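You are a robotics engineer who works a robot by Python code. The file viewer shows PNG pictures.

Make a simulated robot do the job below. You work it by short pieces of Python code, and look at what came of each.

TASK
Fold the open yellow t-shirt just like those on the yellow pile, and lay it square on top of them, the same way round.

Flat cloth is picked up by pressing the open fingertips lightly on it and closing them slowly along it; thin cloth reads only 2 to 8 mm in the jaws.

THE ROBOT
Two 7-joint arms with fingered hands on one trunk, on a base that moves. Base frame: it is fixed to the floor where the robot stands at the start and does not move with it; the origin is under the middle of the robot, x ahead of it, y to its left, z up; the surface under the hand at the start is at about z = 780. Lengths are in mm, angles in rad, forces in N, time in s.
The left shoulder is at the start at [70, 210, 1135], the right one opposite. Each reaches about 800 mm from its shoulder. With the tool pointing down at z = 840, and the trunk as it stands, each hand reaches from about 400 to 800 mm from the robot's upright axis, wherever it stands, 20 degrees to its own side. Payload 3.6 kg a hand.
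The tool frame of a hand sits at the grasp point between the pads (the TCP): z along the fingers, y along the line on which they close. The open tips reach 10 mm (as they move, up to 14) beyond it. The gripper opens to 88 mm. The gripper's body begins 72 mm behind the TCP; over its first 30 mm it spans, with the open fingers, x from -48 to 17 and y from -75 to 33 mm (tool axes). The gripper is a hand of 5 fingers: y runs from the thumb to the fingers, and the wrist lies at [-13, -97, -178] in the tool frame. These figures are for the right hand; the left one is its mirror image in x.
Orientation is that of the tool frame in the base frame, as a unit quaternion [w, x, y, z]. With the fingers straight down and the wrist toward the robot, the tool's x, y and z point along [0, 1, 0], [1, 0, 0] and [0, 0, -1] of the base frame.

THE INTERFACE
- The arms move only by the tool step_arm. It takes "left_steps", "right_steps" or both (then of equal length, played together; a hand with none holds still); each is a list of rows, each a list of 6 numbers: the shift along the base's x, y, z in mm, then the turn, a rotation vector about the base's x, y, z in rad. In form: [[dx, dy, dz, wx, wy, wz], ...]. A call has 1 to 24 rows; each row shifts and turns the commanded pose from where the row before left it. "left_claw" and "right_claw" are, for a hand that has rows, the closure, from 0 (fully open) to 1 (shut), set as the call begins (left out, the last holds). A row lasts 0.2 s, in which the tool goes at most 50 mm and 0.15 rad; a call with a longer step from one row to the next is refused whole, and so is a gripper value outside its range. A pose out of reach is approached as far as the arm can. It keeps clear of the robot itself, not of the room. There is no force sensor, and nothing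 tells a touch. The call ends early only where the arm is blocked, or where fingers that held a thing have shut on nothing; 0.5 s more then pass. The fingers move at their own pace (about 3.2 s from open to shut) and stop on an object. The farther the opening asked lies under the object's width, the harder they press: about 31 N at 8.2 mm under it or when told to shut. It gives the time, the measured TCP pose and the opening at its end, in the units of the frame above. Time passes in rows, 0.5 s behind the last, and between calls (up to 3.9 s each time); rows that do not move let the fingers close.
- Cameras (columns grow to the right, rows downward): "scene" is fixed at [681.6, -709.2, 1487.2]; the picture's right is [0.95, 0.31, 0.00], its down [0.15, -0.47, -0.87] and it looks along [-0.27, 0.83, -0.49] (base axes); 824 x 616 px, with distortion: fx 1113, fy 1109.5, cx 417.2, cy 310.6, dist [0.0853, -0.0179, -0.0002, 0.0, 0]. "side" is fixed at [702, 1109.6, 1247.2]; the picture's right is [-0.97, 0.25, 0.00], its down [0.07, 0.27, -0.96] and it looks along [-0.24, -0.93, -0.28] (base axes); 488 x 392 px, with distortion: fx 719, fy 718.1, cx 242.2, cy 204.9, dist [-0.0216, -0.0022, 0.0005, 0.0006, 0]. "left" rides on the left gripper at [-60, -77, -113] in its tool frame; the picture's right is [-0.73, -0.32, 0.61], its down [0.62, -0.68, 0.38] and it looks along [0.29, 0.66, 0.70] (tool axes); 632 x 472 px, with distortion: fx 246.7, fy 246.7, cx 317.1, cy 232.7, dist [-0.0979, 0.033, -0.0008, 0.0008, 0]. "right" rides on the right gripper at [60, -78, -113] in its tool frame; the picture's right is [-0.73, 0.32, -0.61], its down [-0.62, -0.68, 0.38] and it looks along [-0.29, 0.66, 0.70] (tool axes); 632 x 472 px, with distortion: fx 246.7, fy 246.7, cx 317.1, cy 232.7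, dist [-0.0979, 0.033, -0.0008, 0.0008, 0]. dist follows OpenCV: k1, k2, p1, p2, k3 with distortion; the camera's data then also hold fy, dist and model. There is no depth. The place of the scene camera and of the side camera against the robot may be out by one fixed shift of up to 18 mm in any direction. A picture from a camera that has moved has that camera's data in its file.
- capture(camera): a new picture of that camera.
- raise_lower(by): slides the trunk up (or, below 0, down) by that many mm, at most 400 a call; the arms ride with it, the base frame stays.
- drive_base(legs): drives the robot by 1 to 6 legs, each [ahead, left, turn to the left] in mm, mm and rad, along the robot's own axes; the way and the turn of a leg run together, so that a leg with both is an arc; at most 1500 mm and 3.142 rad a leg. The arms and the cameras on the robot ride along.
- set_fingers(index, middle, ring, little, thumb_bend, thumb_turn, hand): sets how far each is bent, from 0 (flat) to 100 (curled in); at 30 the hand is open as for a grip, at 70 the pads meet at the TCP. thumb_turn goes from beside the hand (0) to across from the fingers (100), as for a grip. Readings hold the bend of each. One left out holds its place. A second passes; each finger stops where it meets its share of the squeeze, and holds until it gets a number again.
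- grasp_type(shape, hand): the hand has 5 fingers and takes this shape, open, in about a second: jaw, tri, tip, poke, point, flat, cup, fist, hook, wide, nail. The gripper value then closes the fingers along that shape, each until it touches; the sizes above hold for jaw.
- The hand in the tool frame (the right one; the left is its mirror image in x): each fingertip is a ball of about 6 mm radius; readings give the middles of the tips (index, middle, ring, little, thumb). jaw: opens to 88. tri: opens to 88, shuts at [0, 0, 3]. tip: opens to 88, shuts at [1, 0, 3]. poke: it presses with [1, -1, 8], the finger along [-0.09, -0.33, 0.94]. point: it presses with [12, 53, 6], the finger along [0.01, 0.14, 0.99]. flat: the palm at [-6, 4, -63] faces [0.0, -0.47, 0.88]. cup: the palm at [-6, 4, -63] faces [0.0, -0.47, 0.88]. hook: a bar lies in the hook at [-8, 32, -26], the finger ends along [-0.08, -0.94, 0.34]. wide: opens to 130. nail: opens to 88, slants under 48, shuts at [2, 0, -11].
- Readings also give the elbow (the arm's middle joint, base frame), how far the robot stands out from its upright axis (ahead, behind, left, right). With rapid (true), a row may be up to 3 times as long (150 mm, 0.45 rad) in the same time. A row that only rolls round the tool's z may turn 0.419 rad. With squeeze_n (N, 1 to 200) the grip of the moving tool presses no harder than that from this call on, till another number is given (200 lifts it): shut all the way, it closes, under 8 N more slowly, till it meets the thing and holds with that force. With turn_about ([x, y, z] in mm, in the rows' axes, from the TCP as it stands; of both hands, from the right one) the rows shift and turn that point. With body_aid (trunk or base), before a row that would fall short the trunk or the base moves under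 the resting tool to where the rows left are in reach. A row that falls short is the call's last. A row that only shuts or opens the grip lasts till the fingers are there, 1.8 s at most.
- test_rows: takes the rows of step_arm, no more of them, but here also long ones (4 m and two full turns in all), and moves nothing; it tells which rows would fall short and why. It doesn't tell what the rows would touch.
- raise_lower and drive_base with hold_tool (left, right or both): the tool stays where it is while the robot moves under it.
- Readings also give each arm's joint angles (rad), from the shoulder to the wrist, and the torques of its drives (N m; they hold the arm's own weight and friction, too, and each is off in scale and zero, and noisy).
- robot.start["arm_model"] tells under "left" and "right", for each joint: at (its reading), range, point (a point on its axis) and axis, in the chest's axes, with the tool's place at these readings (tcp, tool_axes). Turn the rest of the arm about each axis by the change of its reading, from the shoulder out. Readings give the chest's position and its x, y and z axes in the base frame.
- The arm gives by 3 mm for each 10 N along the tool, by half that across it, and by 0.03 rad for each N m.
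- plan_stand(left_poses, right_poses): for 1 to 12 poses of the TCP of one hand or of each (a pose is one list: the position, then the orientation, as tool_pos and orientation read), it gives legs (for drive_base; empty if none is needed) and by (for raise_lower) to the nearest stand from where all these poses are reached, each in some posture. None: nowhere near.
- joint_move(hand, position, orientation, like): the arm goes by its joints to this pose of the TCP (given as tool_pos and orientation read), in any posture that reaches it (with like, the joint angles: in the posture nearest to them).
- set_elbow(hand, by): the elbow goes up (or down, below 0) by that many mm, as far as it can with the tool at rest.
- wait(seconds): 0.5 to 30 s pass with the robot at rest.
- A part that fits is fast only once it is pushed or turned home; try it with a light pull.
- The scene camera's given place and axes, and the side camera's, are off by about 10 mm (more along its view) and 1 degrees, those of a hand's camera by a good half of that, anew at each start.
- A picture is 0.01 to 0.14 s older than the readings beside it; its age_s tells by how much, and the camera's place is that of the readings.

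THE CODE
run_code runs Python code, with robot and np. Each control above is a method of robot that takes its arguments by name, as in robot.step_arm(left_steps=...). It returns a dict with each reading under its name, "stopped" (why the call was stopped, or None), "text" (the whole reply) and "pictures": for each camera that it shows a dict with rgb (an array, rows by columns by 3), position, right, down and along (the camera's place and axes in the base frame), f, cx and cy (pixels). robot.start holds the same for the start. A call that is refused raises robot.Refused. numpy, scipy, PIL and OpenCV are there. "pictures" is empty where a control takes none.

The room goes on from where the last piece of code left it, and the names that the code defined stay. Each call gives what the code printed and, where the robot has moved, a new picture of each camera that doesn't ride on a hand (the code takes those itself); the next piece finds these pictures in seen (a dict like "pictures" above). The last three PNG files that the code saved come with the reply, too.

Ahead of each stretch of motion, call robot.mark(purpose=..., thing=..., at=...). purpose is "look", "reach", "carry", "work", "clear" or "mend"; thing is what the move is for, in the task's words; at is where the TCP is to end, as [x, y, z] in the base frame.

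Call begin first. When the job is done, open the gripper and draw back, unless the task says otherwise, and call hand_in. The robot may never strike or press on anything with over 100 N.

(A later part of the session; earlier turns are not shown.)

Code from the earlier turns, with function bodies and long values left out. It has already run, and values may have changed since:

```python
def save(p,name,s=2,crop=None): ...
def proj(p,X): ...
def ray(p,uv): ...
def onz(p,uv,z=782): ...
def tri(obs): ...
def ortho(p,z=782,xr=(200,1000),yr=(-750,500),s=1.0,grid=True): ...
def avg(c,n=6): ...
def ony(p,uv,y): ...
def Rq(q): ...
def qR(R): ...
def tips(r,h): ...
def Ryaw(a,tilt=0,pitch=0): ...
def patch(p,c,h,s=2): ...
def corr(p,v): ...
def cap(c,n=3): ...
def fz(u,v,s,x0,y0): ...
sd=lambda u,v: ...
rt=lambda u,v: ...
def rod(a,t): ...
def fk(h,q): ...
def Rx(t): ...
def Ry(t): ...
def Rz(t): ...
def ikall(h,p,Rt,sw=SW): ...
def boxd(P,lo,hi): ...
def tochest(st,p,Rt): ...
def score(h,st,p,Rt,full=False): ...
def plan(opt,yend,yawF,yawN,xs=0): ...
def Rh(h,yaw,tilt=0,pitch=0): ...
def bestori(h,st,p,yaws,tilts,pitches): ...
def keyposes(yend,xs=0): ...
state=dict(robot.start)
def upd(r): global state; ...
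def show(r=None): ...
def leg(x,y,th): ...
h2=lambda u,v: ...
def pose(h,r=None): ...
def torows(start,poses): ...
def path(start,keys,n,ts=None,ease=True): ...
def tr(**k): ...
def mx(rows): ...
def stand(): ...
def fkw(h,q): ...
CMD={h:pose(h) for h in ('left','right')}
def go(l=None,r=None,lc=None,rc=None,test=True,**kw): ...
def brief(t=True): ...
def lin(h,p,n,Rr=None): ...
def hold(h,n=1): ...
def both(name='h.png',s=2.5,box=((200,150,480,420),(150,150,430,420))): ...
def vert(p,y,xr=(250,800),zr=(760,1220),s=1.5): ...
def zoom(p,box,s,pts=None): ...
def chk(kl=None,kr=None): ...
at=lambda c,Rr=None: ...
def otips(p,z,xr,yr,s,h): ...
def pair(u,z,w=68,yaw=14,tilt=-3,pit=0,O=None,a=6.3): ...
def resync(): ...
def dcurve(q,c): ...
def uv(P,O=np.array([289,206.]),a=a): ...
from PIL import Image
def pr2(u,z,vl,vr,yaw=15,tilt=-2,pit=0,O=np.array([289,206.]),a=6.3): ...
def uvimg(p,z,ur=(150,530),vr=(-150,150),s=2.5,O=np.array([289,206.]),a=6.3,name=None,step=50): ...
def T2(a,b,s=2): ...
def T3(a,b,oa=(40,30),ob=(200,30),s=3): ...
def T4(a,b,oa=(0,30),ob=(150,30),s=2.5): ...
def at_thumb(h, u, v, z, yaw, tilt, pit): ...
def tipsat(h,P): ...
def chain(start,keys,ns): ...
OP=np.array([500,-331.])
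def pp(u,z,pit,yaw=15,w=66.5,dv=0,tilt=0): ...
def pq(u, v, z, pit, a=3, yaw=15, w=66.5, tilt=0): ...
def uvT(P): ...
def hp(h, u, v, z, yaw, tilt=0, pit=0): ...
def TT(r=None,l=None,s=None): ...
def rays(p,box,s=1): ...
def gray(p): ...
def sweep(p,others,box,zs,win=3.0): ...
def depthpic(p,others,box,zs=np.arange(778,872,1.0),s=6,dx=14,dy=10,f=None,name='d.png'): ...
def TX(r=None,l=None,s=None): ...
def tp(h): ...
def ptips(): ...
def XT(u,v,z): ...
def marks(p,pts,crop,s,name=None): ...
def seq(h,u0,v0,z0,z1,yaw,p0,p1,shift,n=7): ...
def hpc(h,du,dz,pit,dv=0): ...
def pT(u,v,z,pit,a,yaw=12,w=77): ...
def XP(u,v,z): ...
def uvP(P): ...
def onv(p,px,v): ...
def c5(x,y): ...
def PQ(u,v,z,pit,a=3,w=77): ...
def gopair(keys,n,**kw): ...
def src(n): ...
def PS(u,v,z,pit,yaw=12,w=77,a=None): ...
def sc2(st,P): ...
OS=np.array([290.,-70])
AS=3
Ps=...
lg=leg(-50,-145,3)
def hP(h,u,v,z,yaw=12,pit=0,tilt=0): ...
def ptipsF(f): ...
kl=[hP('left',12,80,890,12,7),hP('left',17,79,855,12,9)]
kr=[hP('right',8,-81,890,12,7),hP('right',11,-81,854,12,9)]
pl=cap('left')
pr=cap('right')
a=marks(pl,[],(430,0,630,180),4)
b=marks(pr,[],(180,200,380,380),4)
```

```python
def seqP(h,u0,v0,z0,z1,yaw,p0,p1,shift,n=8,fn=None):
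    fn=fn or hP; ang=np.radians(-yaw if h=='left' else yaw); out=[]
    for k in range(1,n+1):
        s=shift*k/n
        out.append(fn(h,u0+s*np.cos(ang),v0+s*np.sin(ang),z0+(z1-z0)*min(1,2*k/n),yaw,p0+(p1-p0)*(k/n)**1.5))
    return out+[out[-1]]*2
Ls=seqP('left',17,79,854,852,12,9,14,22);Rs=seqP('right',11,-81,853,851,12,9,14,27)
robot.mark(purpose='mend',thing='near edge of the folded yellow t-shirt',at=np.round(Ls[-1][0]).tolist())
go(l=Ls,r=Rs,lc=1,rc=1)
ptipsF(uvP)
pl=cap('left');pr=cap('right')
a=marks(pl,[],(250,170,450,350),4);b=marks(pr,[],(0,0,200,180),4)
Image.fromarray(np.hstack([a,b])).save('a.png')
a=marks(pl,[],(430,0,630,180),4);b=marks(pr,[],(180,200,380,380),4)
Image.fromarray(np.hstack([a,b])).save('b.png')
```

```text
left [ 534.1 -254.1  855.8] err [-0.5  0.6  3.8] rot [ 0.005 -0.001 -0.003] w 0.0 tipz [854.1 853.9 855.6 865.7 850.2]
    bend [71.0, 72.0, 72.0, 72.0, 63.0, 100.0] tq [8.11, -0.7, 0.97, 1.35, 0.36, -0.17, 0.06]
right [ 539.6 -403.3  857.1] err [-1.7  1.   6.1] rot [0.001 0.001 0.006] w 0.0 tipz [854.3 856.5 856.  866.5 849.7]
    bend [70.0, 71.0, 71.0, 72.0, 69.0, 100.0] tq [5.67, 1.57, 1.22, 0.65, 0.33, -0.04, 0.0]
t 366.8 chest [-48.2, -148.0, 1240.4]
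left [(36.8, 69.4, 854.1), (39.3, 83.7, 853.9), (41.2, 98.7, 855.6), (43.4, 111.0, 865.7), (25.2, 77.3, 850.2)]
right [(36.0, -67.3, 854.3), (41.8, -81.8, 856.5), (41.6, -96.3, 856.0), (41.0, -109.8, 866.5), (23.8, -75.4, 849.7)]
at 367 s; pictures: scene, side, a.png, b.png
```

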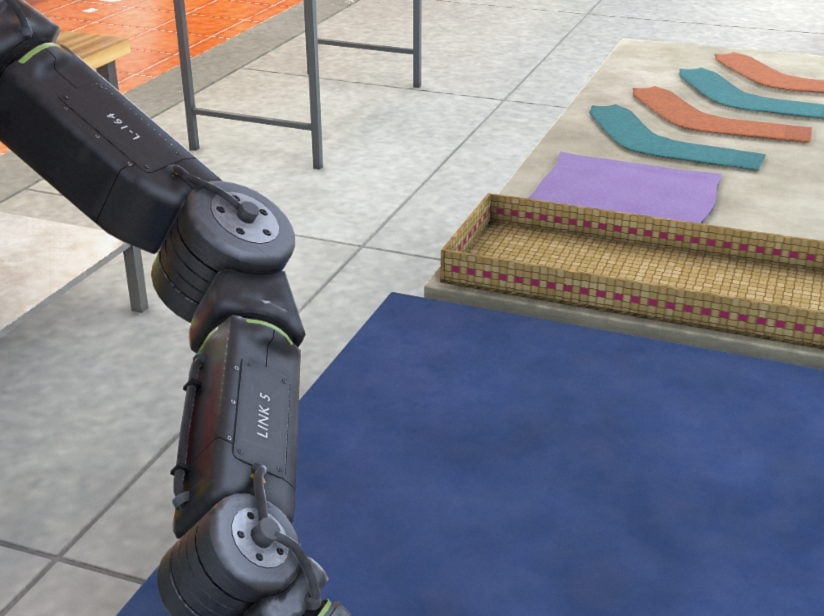

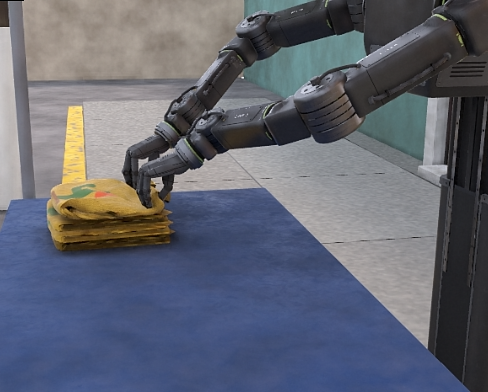

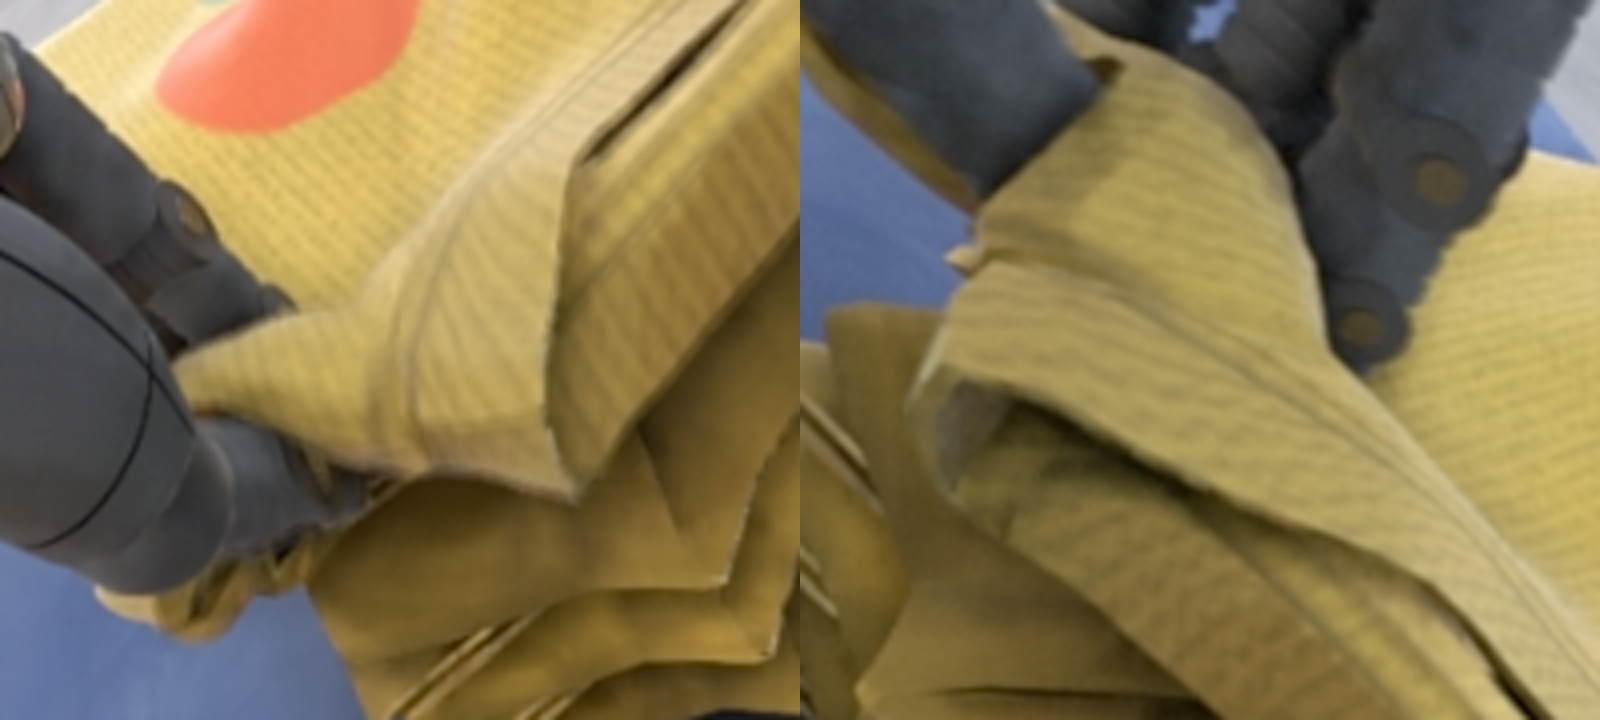

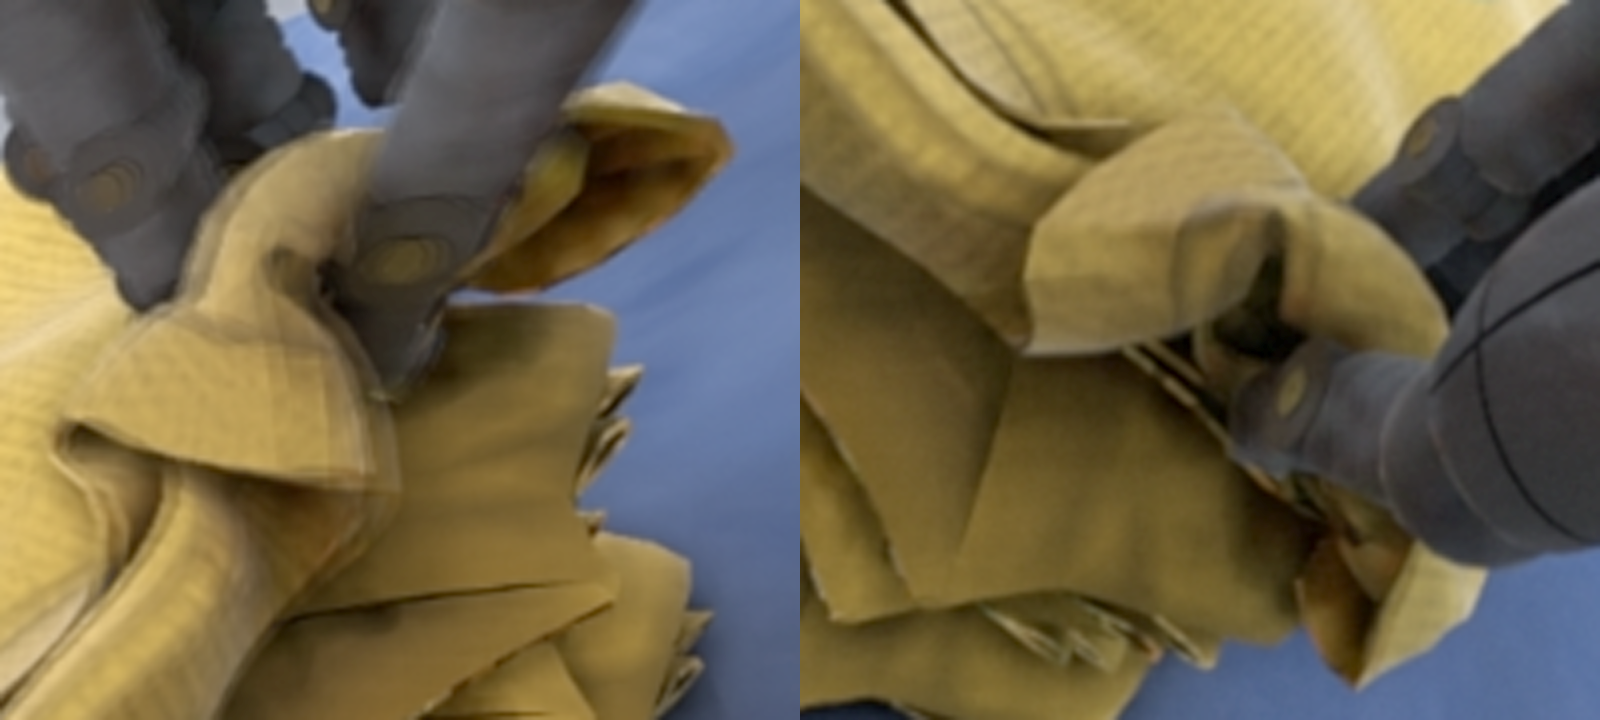

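```python
print([np.round(np.r_[uvP(CMD[h][0]),CMD[h][0][2]],1).tolist() for h in ('left','right')])
keys=[PQ(39,-0.5,872,14,3,75),PQ(45,0,905,16,3,75.5)]
robot.mark(purpose='mend',thing='folded yellow t-shirt',at=np.round(keys[-1][0][0]).tolist())
gopair(keys,6)
pl=cap('left');pr=cap('right');ps=cap('side')
save(pl,'a.png',2);save(pr,'b.png',2);save(ps,'c.png',6,(20,130,220,280))
```

```text
[[38.5, 74.4, 852.0], [37.4, -75.4, 851.0]]
left [ 541.7 -252.8  905.6] err [0.7 0.4 0.6] rot [ 0.003  0.003 -0.006] w 0.0 tipz [902.5 903.1 905.3 915.3 900.3]
    bend [71.0, 72.0, 72.0, 72.0, 64.0, 100.0] tq [11.58, -1.04, 2.99, 1.89, -0.42, 0.06, 0.1]
right [ 547.8 -403.4  906.3] err [-1.1  0.6  1.3] rot [-0.002  0.003  0.002] w 0.0 tipz [904.  905.  906.3 915.7 902. ]
    bend [67.0, 71.0, 73.0, 72.0, 69.0, 100.0] tq [12.04, 2.34, 5.94, 1.03, -0.2, 0.2, 0.0]
t 369.5 chest [-45.5, -148.7, 1240.0]
at 371 s; pictures: scene, side, a.png, b.png, c.png
```

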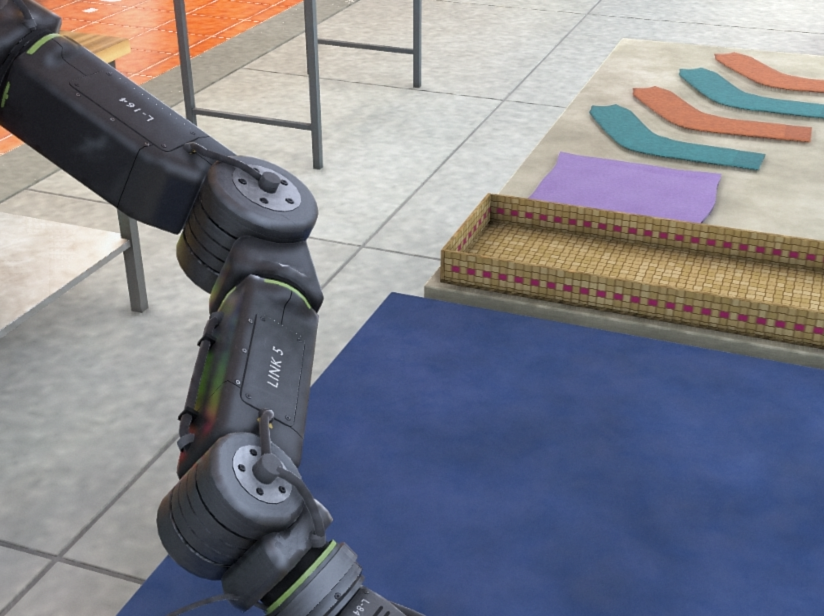

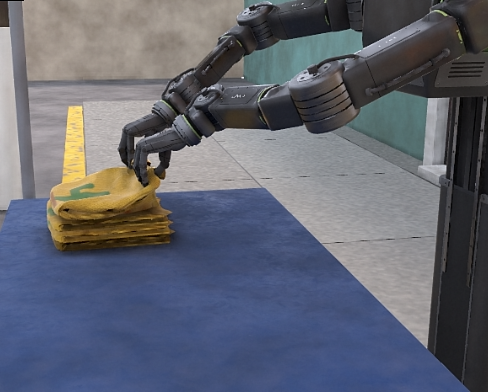

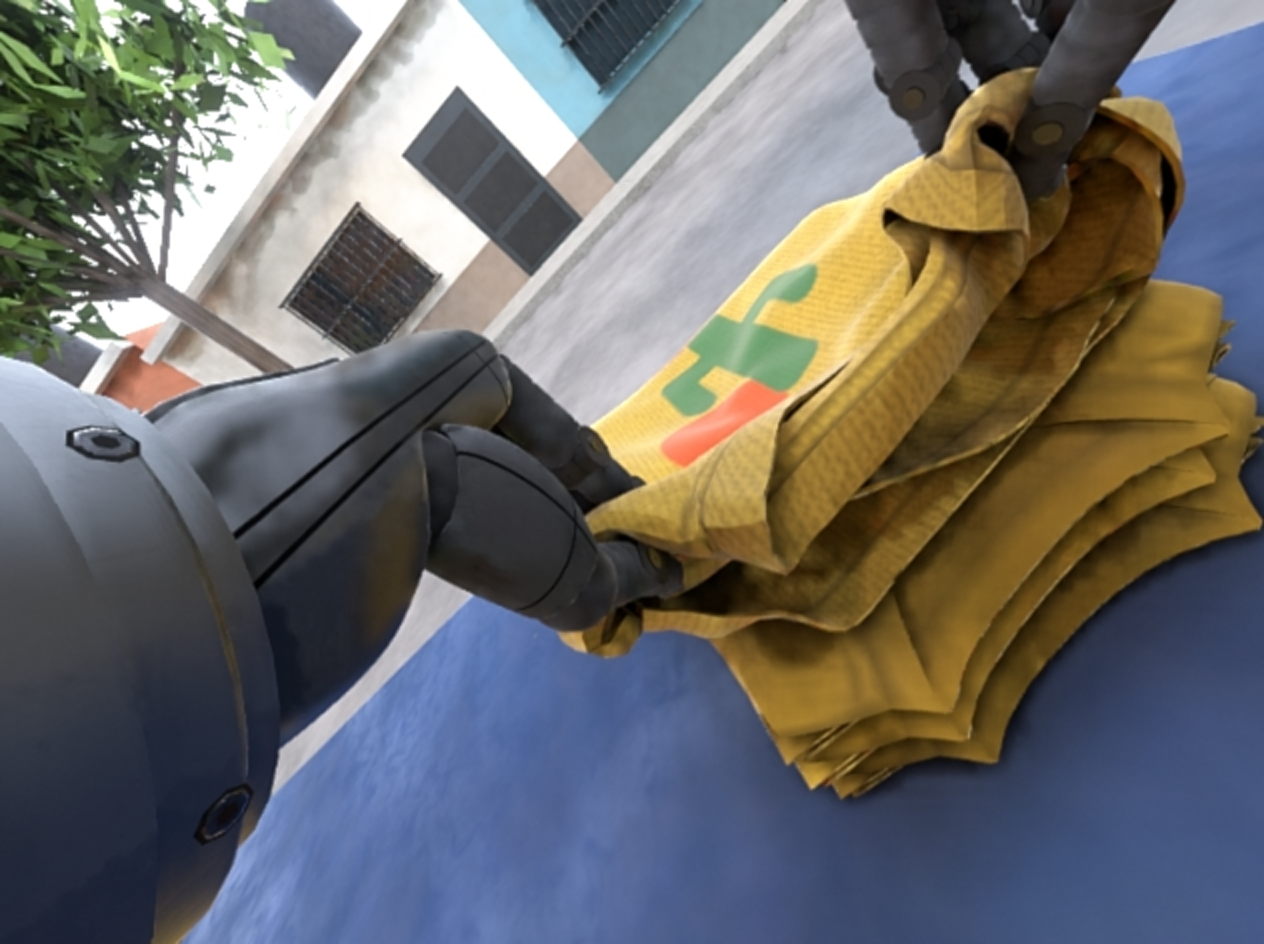

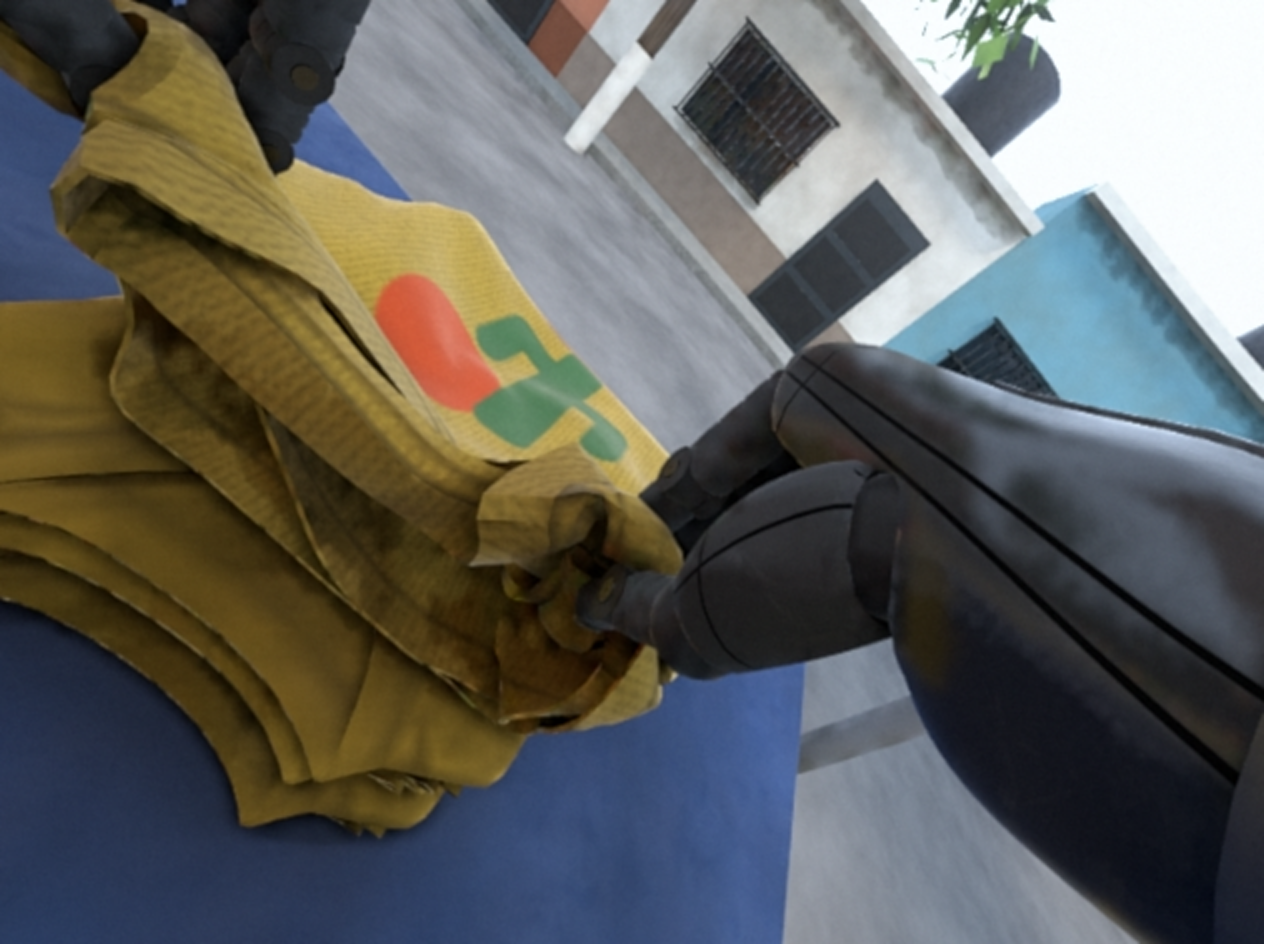

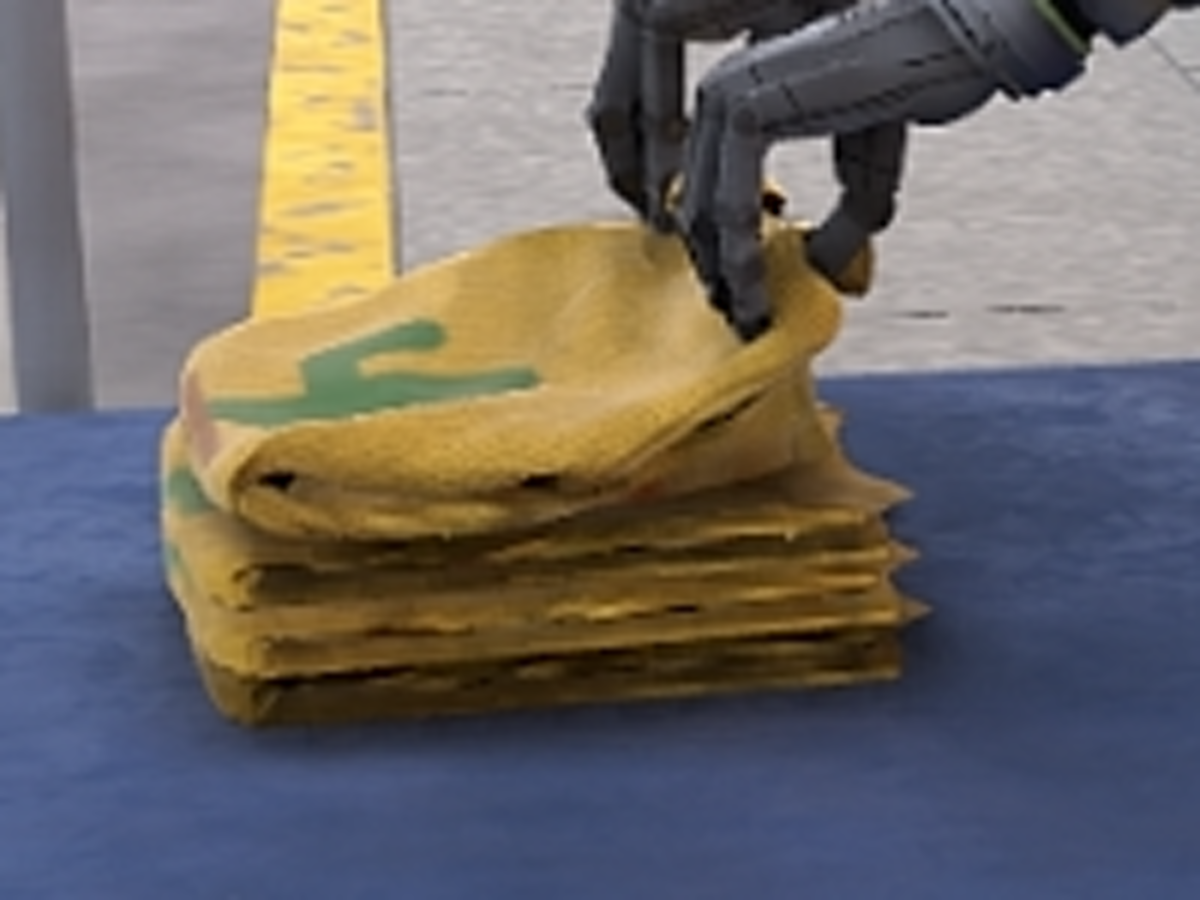

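```python
keys=[PQ(72,0,965,19,3,75.5),PQ(108,4,1022,21,3,75.5),PQ(122,40,1058,22,3,75.5),PQ(85,170,1058,22,3,75.5),PS(215,0,1020,22,w=75.5)]
print(keys[-1][0][0],keys[-1][1][0])
robot.mark(purpose='mend',thing='folded yellow t-shirt',at=np.round(keys[-1][0][0]).tolist())
gopair(keys,22)
pl=cap('left');pr=cap('right');ps=cap('side')
save(pl,'a.png',1.6);save(pr,'b.png',1.6);save(ps,'c.png',4,(30,80,330,320))
```

```text
[ 500.75398528   16.64876047 1020.        ] [ 508.65671467 -134.14429928 1020.        ]
left [ 501.    17.9 1020.3] err [0.2 1.3 0.3] rot [-0.001  0.001 -0.002] w 0.0 tipz [1018.7 1016.5 1019.7 1029.5 1013.9]
    bend [70.0, 72.0, 72.0, 72.0, 65.0, 100.0] tq [9.29, 1.49, 3.62, 1.22, -0.45, 0.32, 0.07]
right [ 508.  -133.1 1021. ] err [-0.7  1.   1. ] rot [-0.     0.005  0.004] w 0.0 tipz [1019.3 1020.2 1021.7 1030.  1015.9]
    bend [67.0, 70.0, 73.0, 72.0, 69.0, 100.0] tq [14.02, -0.86, 6.72, 0.36, -0.67, -0.19, 0.02]
t 376.4 chest [-45.8, -146.1, 1239.7]
at 377 s; pictures: scene, side, a.png, b.png, c.png
```

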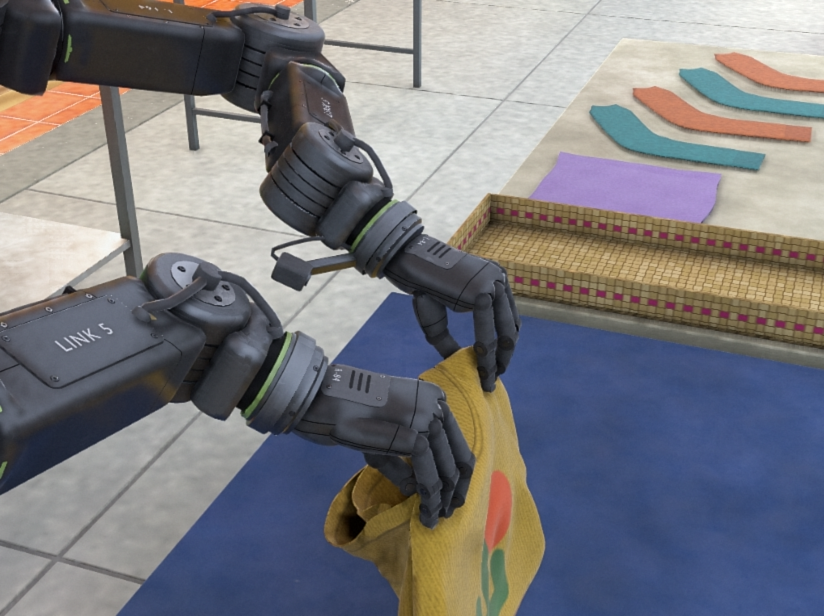

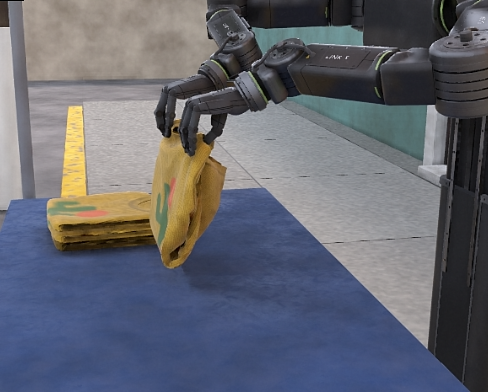

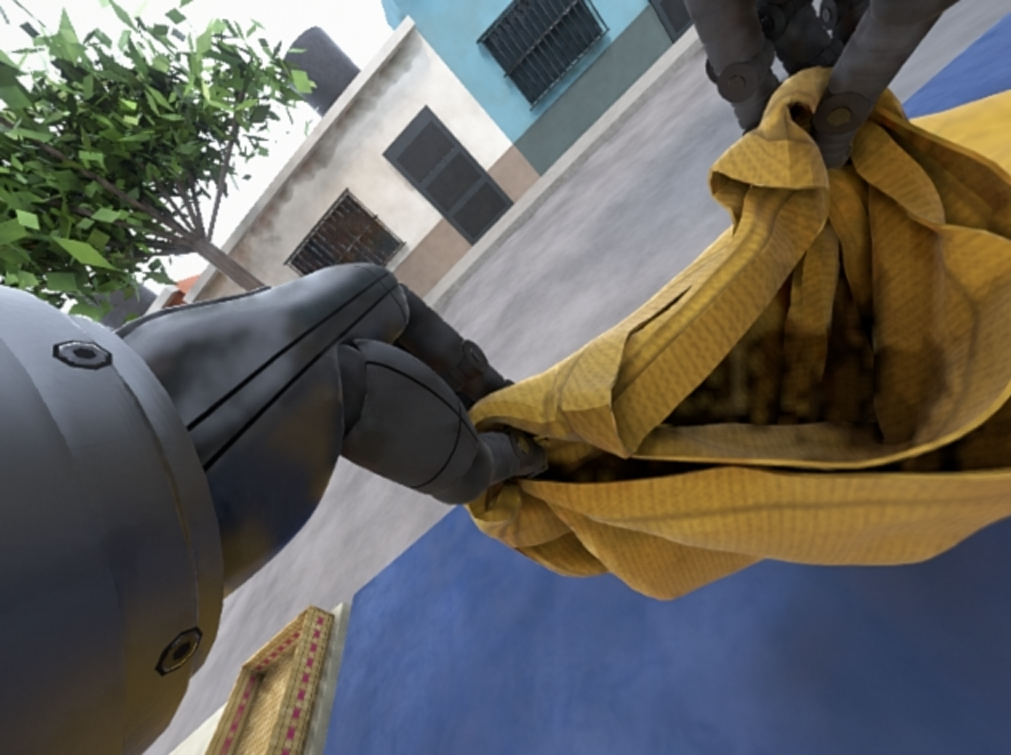

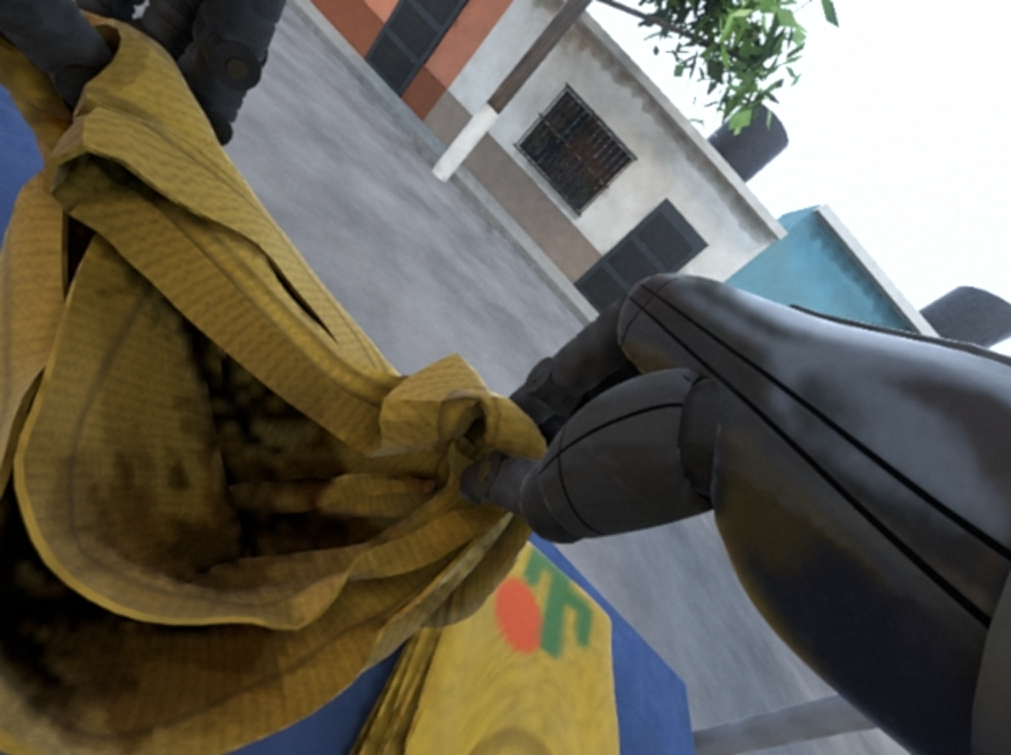

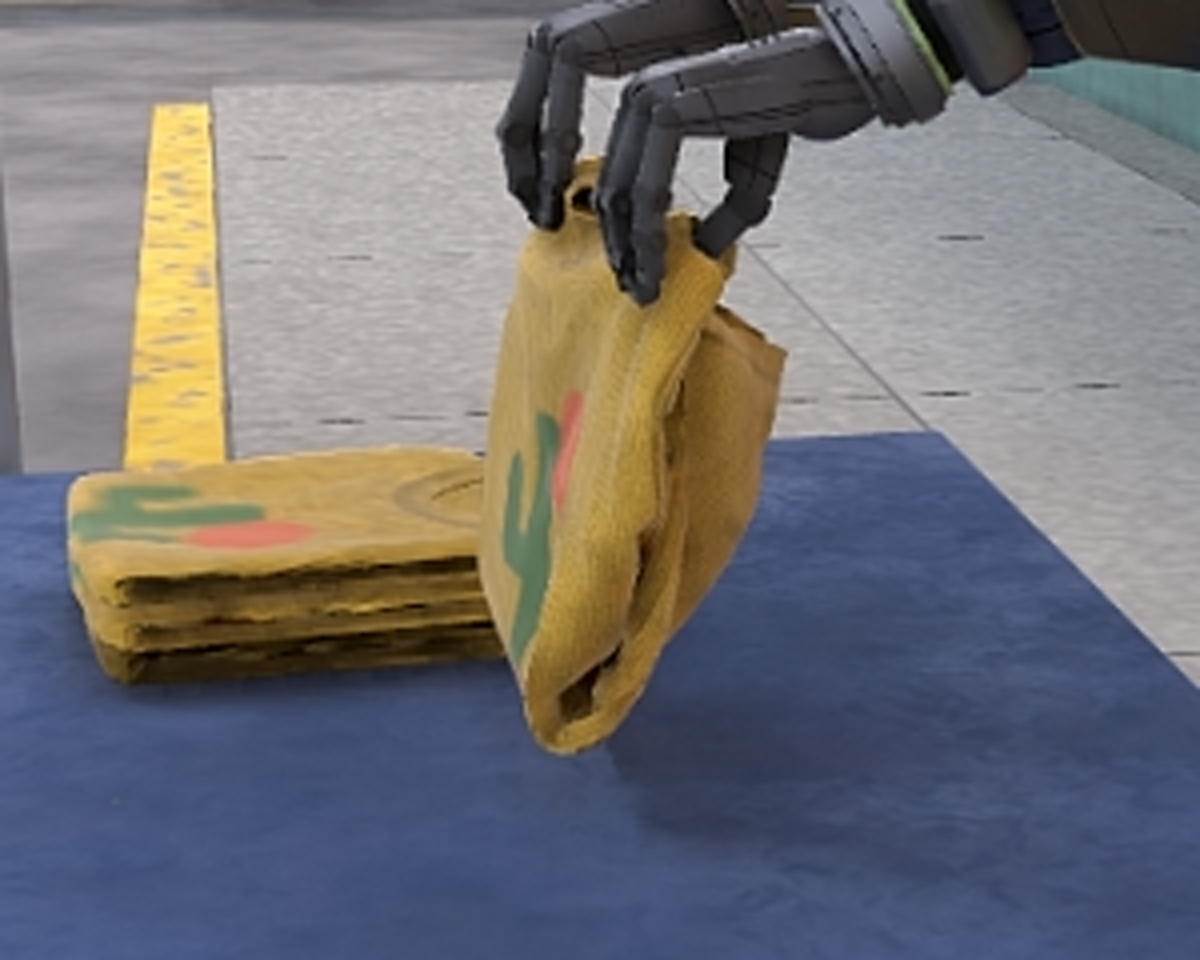

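```python
W=75.5
keys=[PS(188,0,984,21,w=W),PS(146,0,957,20,w=W),PS(100,0,927,18,w=W),PS(62,0,897,16,w=W),PS(38,0,862,14,w=W),PS(25,0,830,13,w=W),PS(20,0,803,12,w=W)]
robot.mark(purpose='mend',thing='folded yellow t-shirt',at=np.round(keys[-1][0][0]).tolist())
gopair(keys,20)
def uvS(P): return uv(P,OS,np.radians(AS))
ptipsF(uvS)
pl=cap('left');pr=cap('right');ps=cap('side')
save(pl,'a.png',2);save(pr,'b.png',2);save(ps,'c.png',5,(130,170,370,340))
```

```text
left [305.5   7.7 803.4] err [-0.5  1.3  0.4] rot [-0.004  0.001 -0.003] w 0.0 tipz [801.3 801.  803.1 813.  798.8]
    bend [71.0, 73.0, 72.0, 72.0, 65.0, 100.0] tq [4.82, 2.78, 1.38, 3.0, -0.39, 0.13, 0.1]
right [ 312.7 -142.8  805.4] err [-1.2  1.5  2.4] rot [-0.     0.004  0.006] w 0.0 tipz [802.8 803.7 807.  814.9 801.6]
    bend [67.0, 71.0, 74.0, 72.0, 69.0, 100.0] tq [2.27, -1.62, 0.47, 4.8, -0.07, 0.2, -0.06]
t 382.6 chest [-48.1, -145.9, 1241.0]
left [(19.6, 70.5, 801.3), (19.5, 86.1, 801.0), (22.6, 100.5, 803.1), (25.2, 112.8, 813.0), (8.6, 78.4, 798.8)]
right [(22.5, -66.9, 802.8), (26.1, -83.2, 803.7), (18.5, -96.6, 807.0), (24.5, -109.3, 814.9), (10.8, -73.4, 801.6)]
at 383 s; pictures: scene, side, a.png, b.png, c.png
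```

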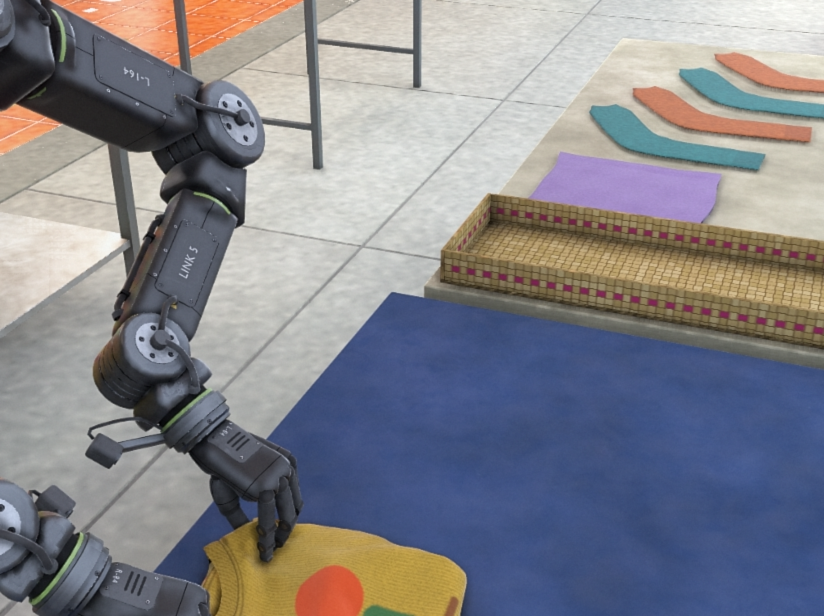

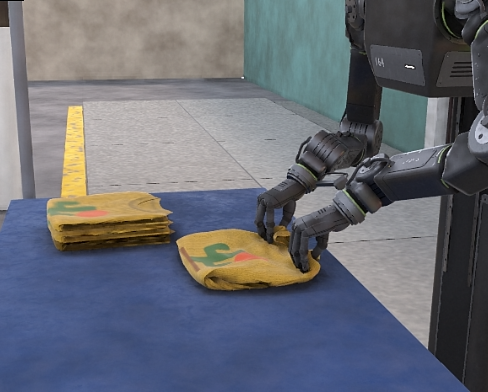

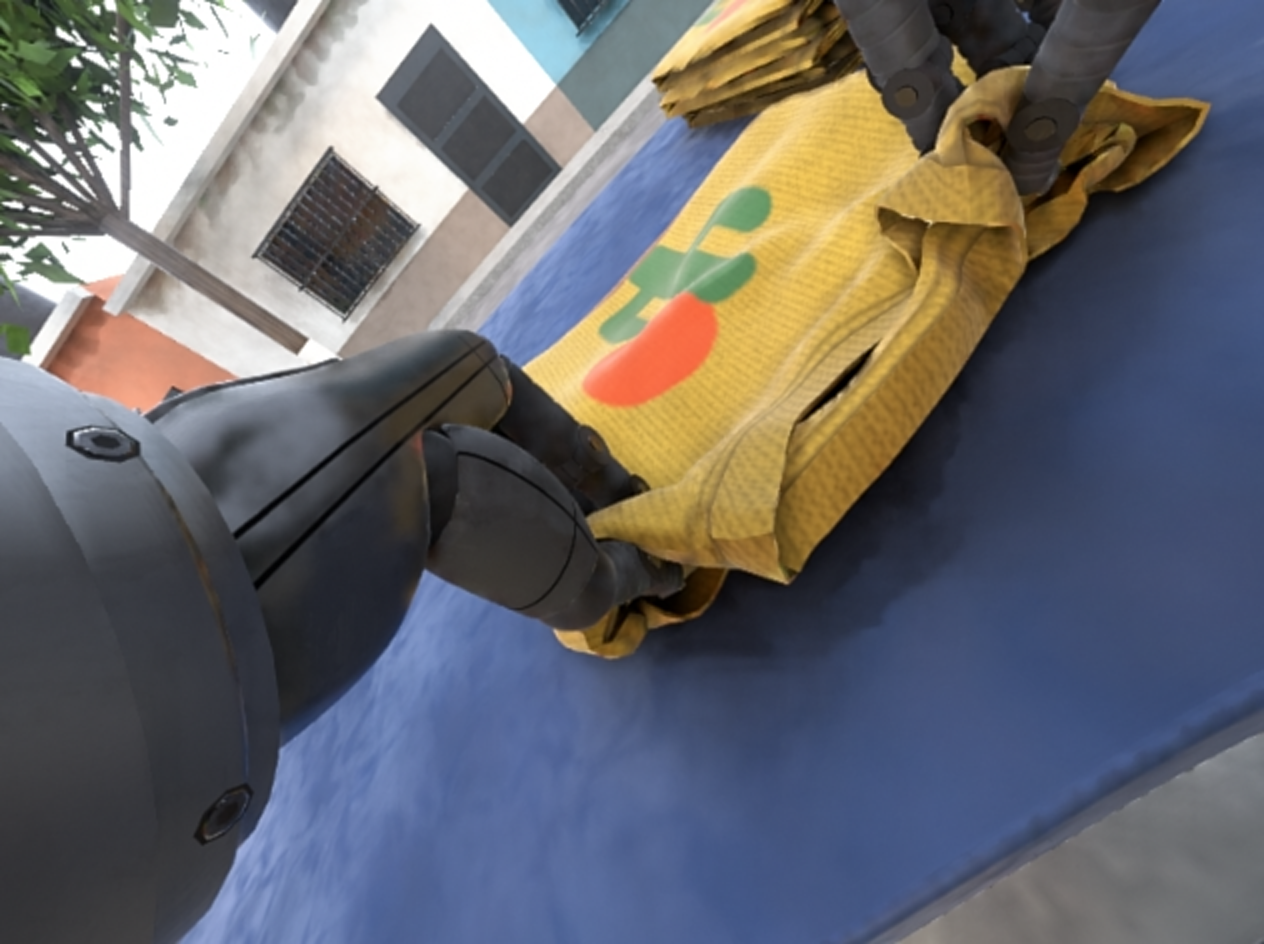

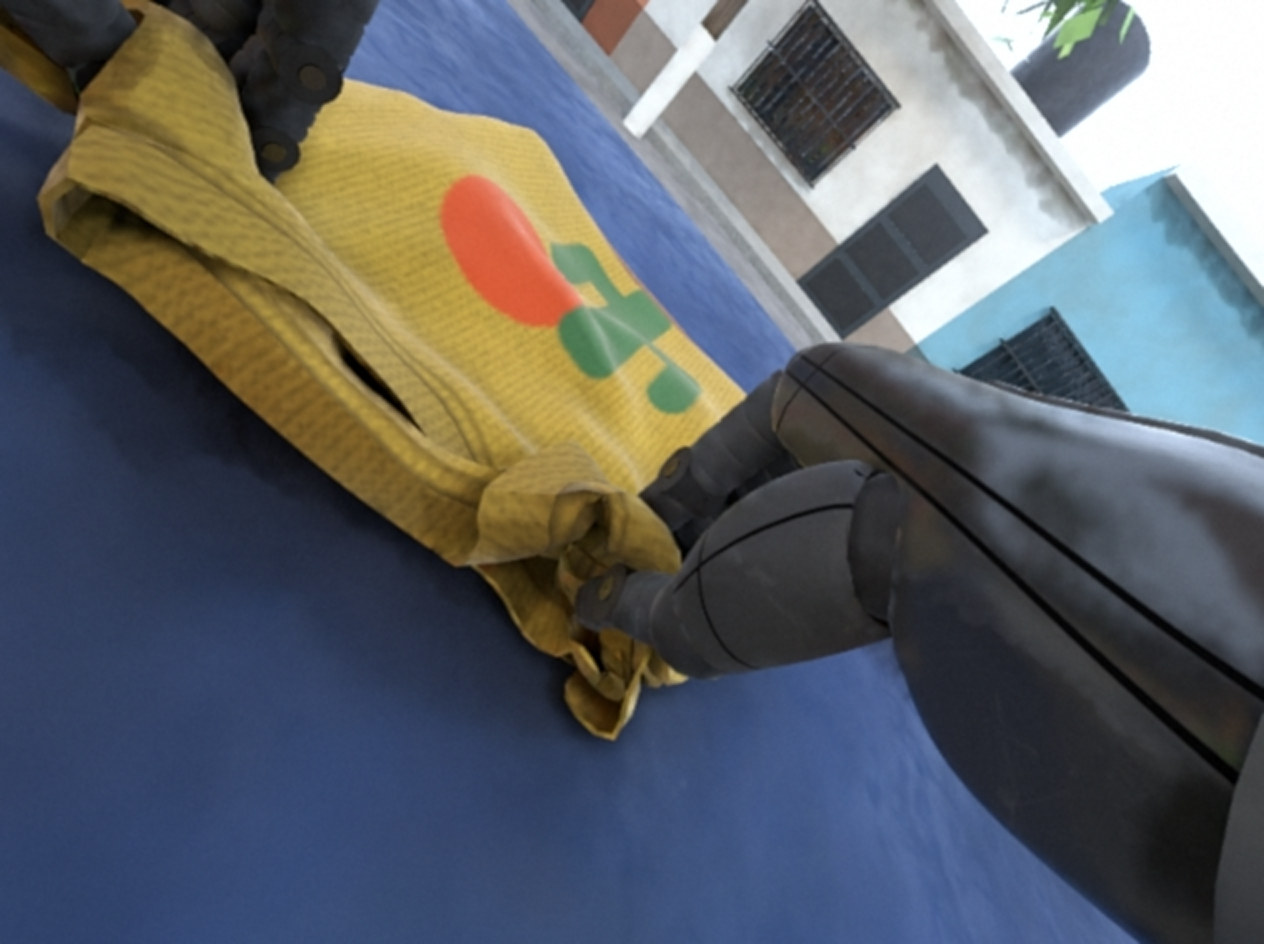

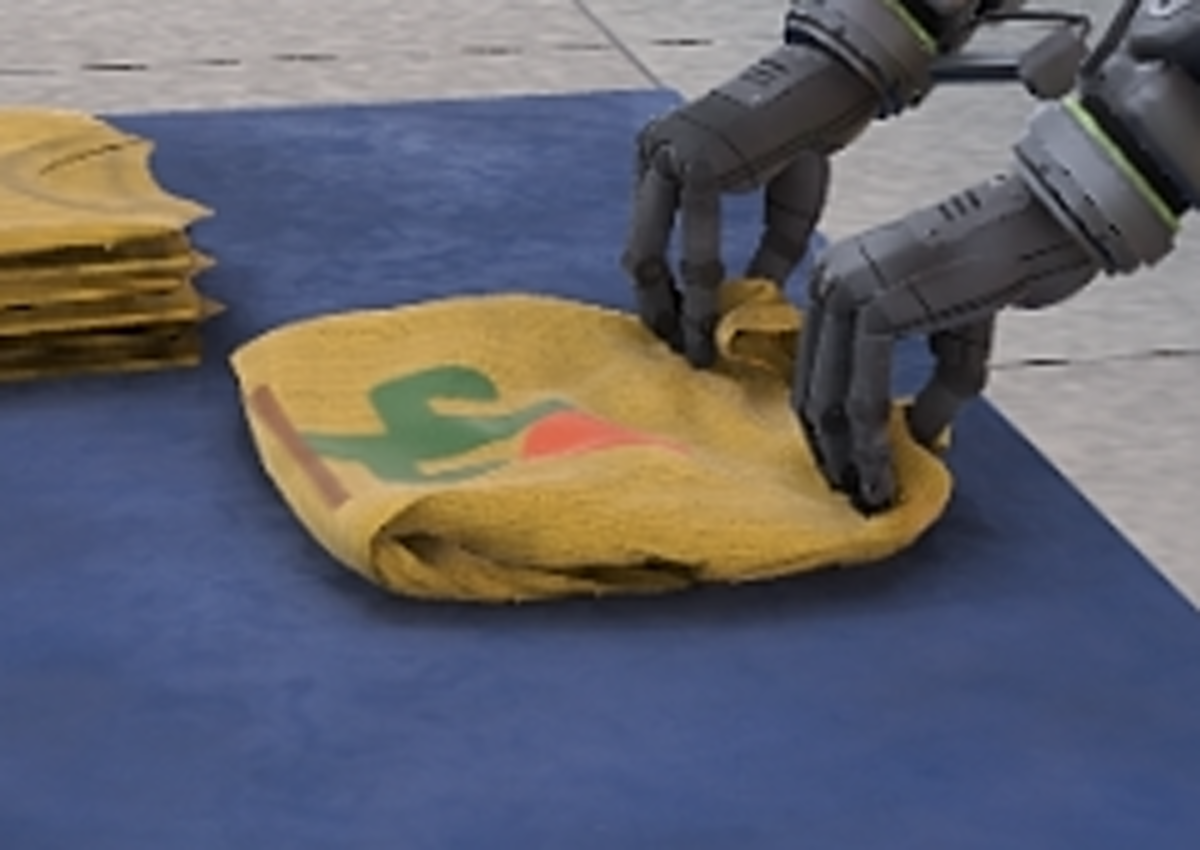

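```python
def hS(h,u,v,z,yaw=12,pit=0,tilt=0): return pr2(u,z,v,v,yaw,tilt,pit,O=OS,a=AS)[0 if h=='left' else 1]
kl=[hS('left',2,77,801,12,11)];kr=[hS('right',2,-77,802,12,11)]
robot.mark(purpose='mend',thing='shoulders of the yellow t-shirt',at=np.round(kl[-1][0]).tolist())
go(l=path(CMD['left'],kl,9,ease=False),r=path(CMD['right'],kr,9,ease=False),lc=0.58,rc=0.58)
ptipsF(uvS)
pl=cap('left');pr=cap('right')
a=marks(pl,[],(250,170,450,350),4);b=marks(pr,[],(0,0,200,180),4)
Image.fromarray(np.hstack([a,b])).save('a.png')
a=marks(pl,[],(430,0,630,180),4);b=marks(pr,[],(180,200,380,380),4)
Image.fromarray(np.hstack([a,b])).save('b.png')
```

```text
left [288.1   8.5 802. ] err [0.1 1.5 1. ] rot [-0.    -0.003 -0.004] w 36.5 tipz [802.1 804.4 807.3 816.7 793.9]
    bend [53.0, 53.0, 53.0, 53.0, 54.0, 100.0] tq [4.8, 3.11, 1.36, 3.12, -0.41, 0.03, 0.11]
right [ 295.5 -145.8  804. ] err [-0.5  1.   2. ] rot [-0.004  0.006  0.005] w 37.8 tipz [805.3 805.4 808.3 817.7 797.7]
    bend [53.0, 53.0, 53.0, 54.0, 53.0, 100.0] tq [2.01, -0.83, 0.58, 6.1, -0.21, 0.34, 0.03]
t 385.0 chest [-48.2, -145.9, 1240.9]
left [(25.5, 68.6, 802.1), (28.3, 82.4, 804.4), (31.3, 95.7, 807.3), (33.9, 108.0, 816.7), (-21.0, 83.8, 793.9)]
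right [(25.3, -66.3, 805.3), (27.8, -80.6, 805.4), (29.6, -92.8, 808.3), (32.2, -105.9, 817.7), (-22.9, -81.2, 797.7)]
at 386 s; pictures: scene, side, a.png, b.png
```

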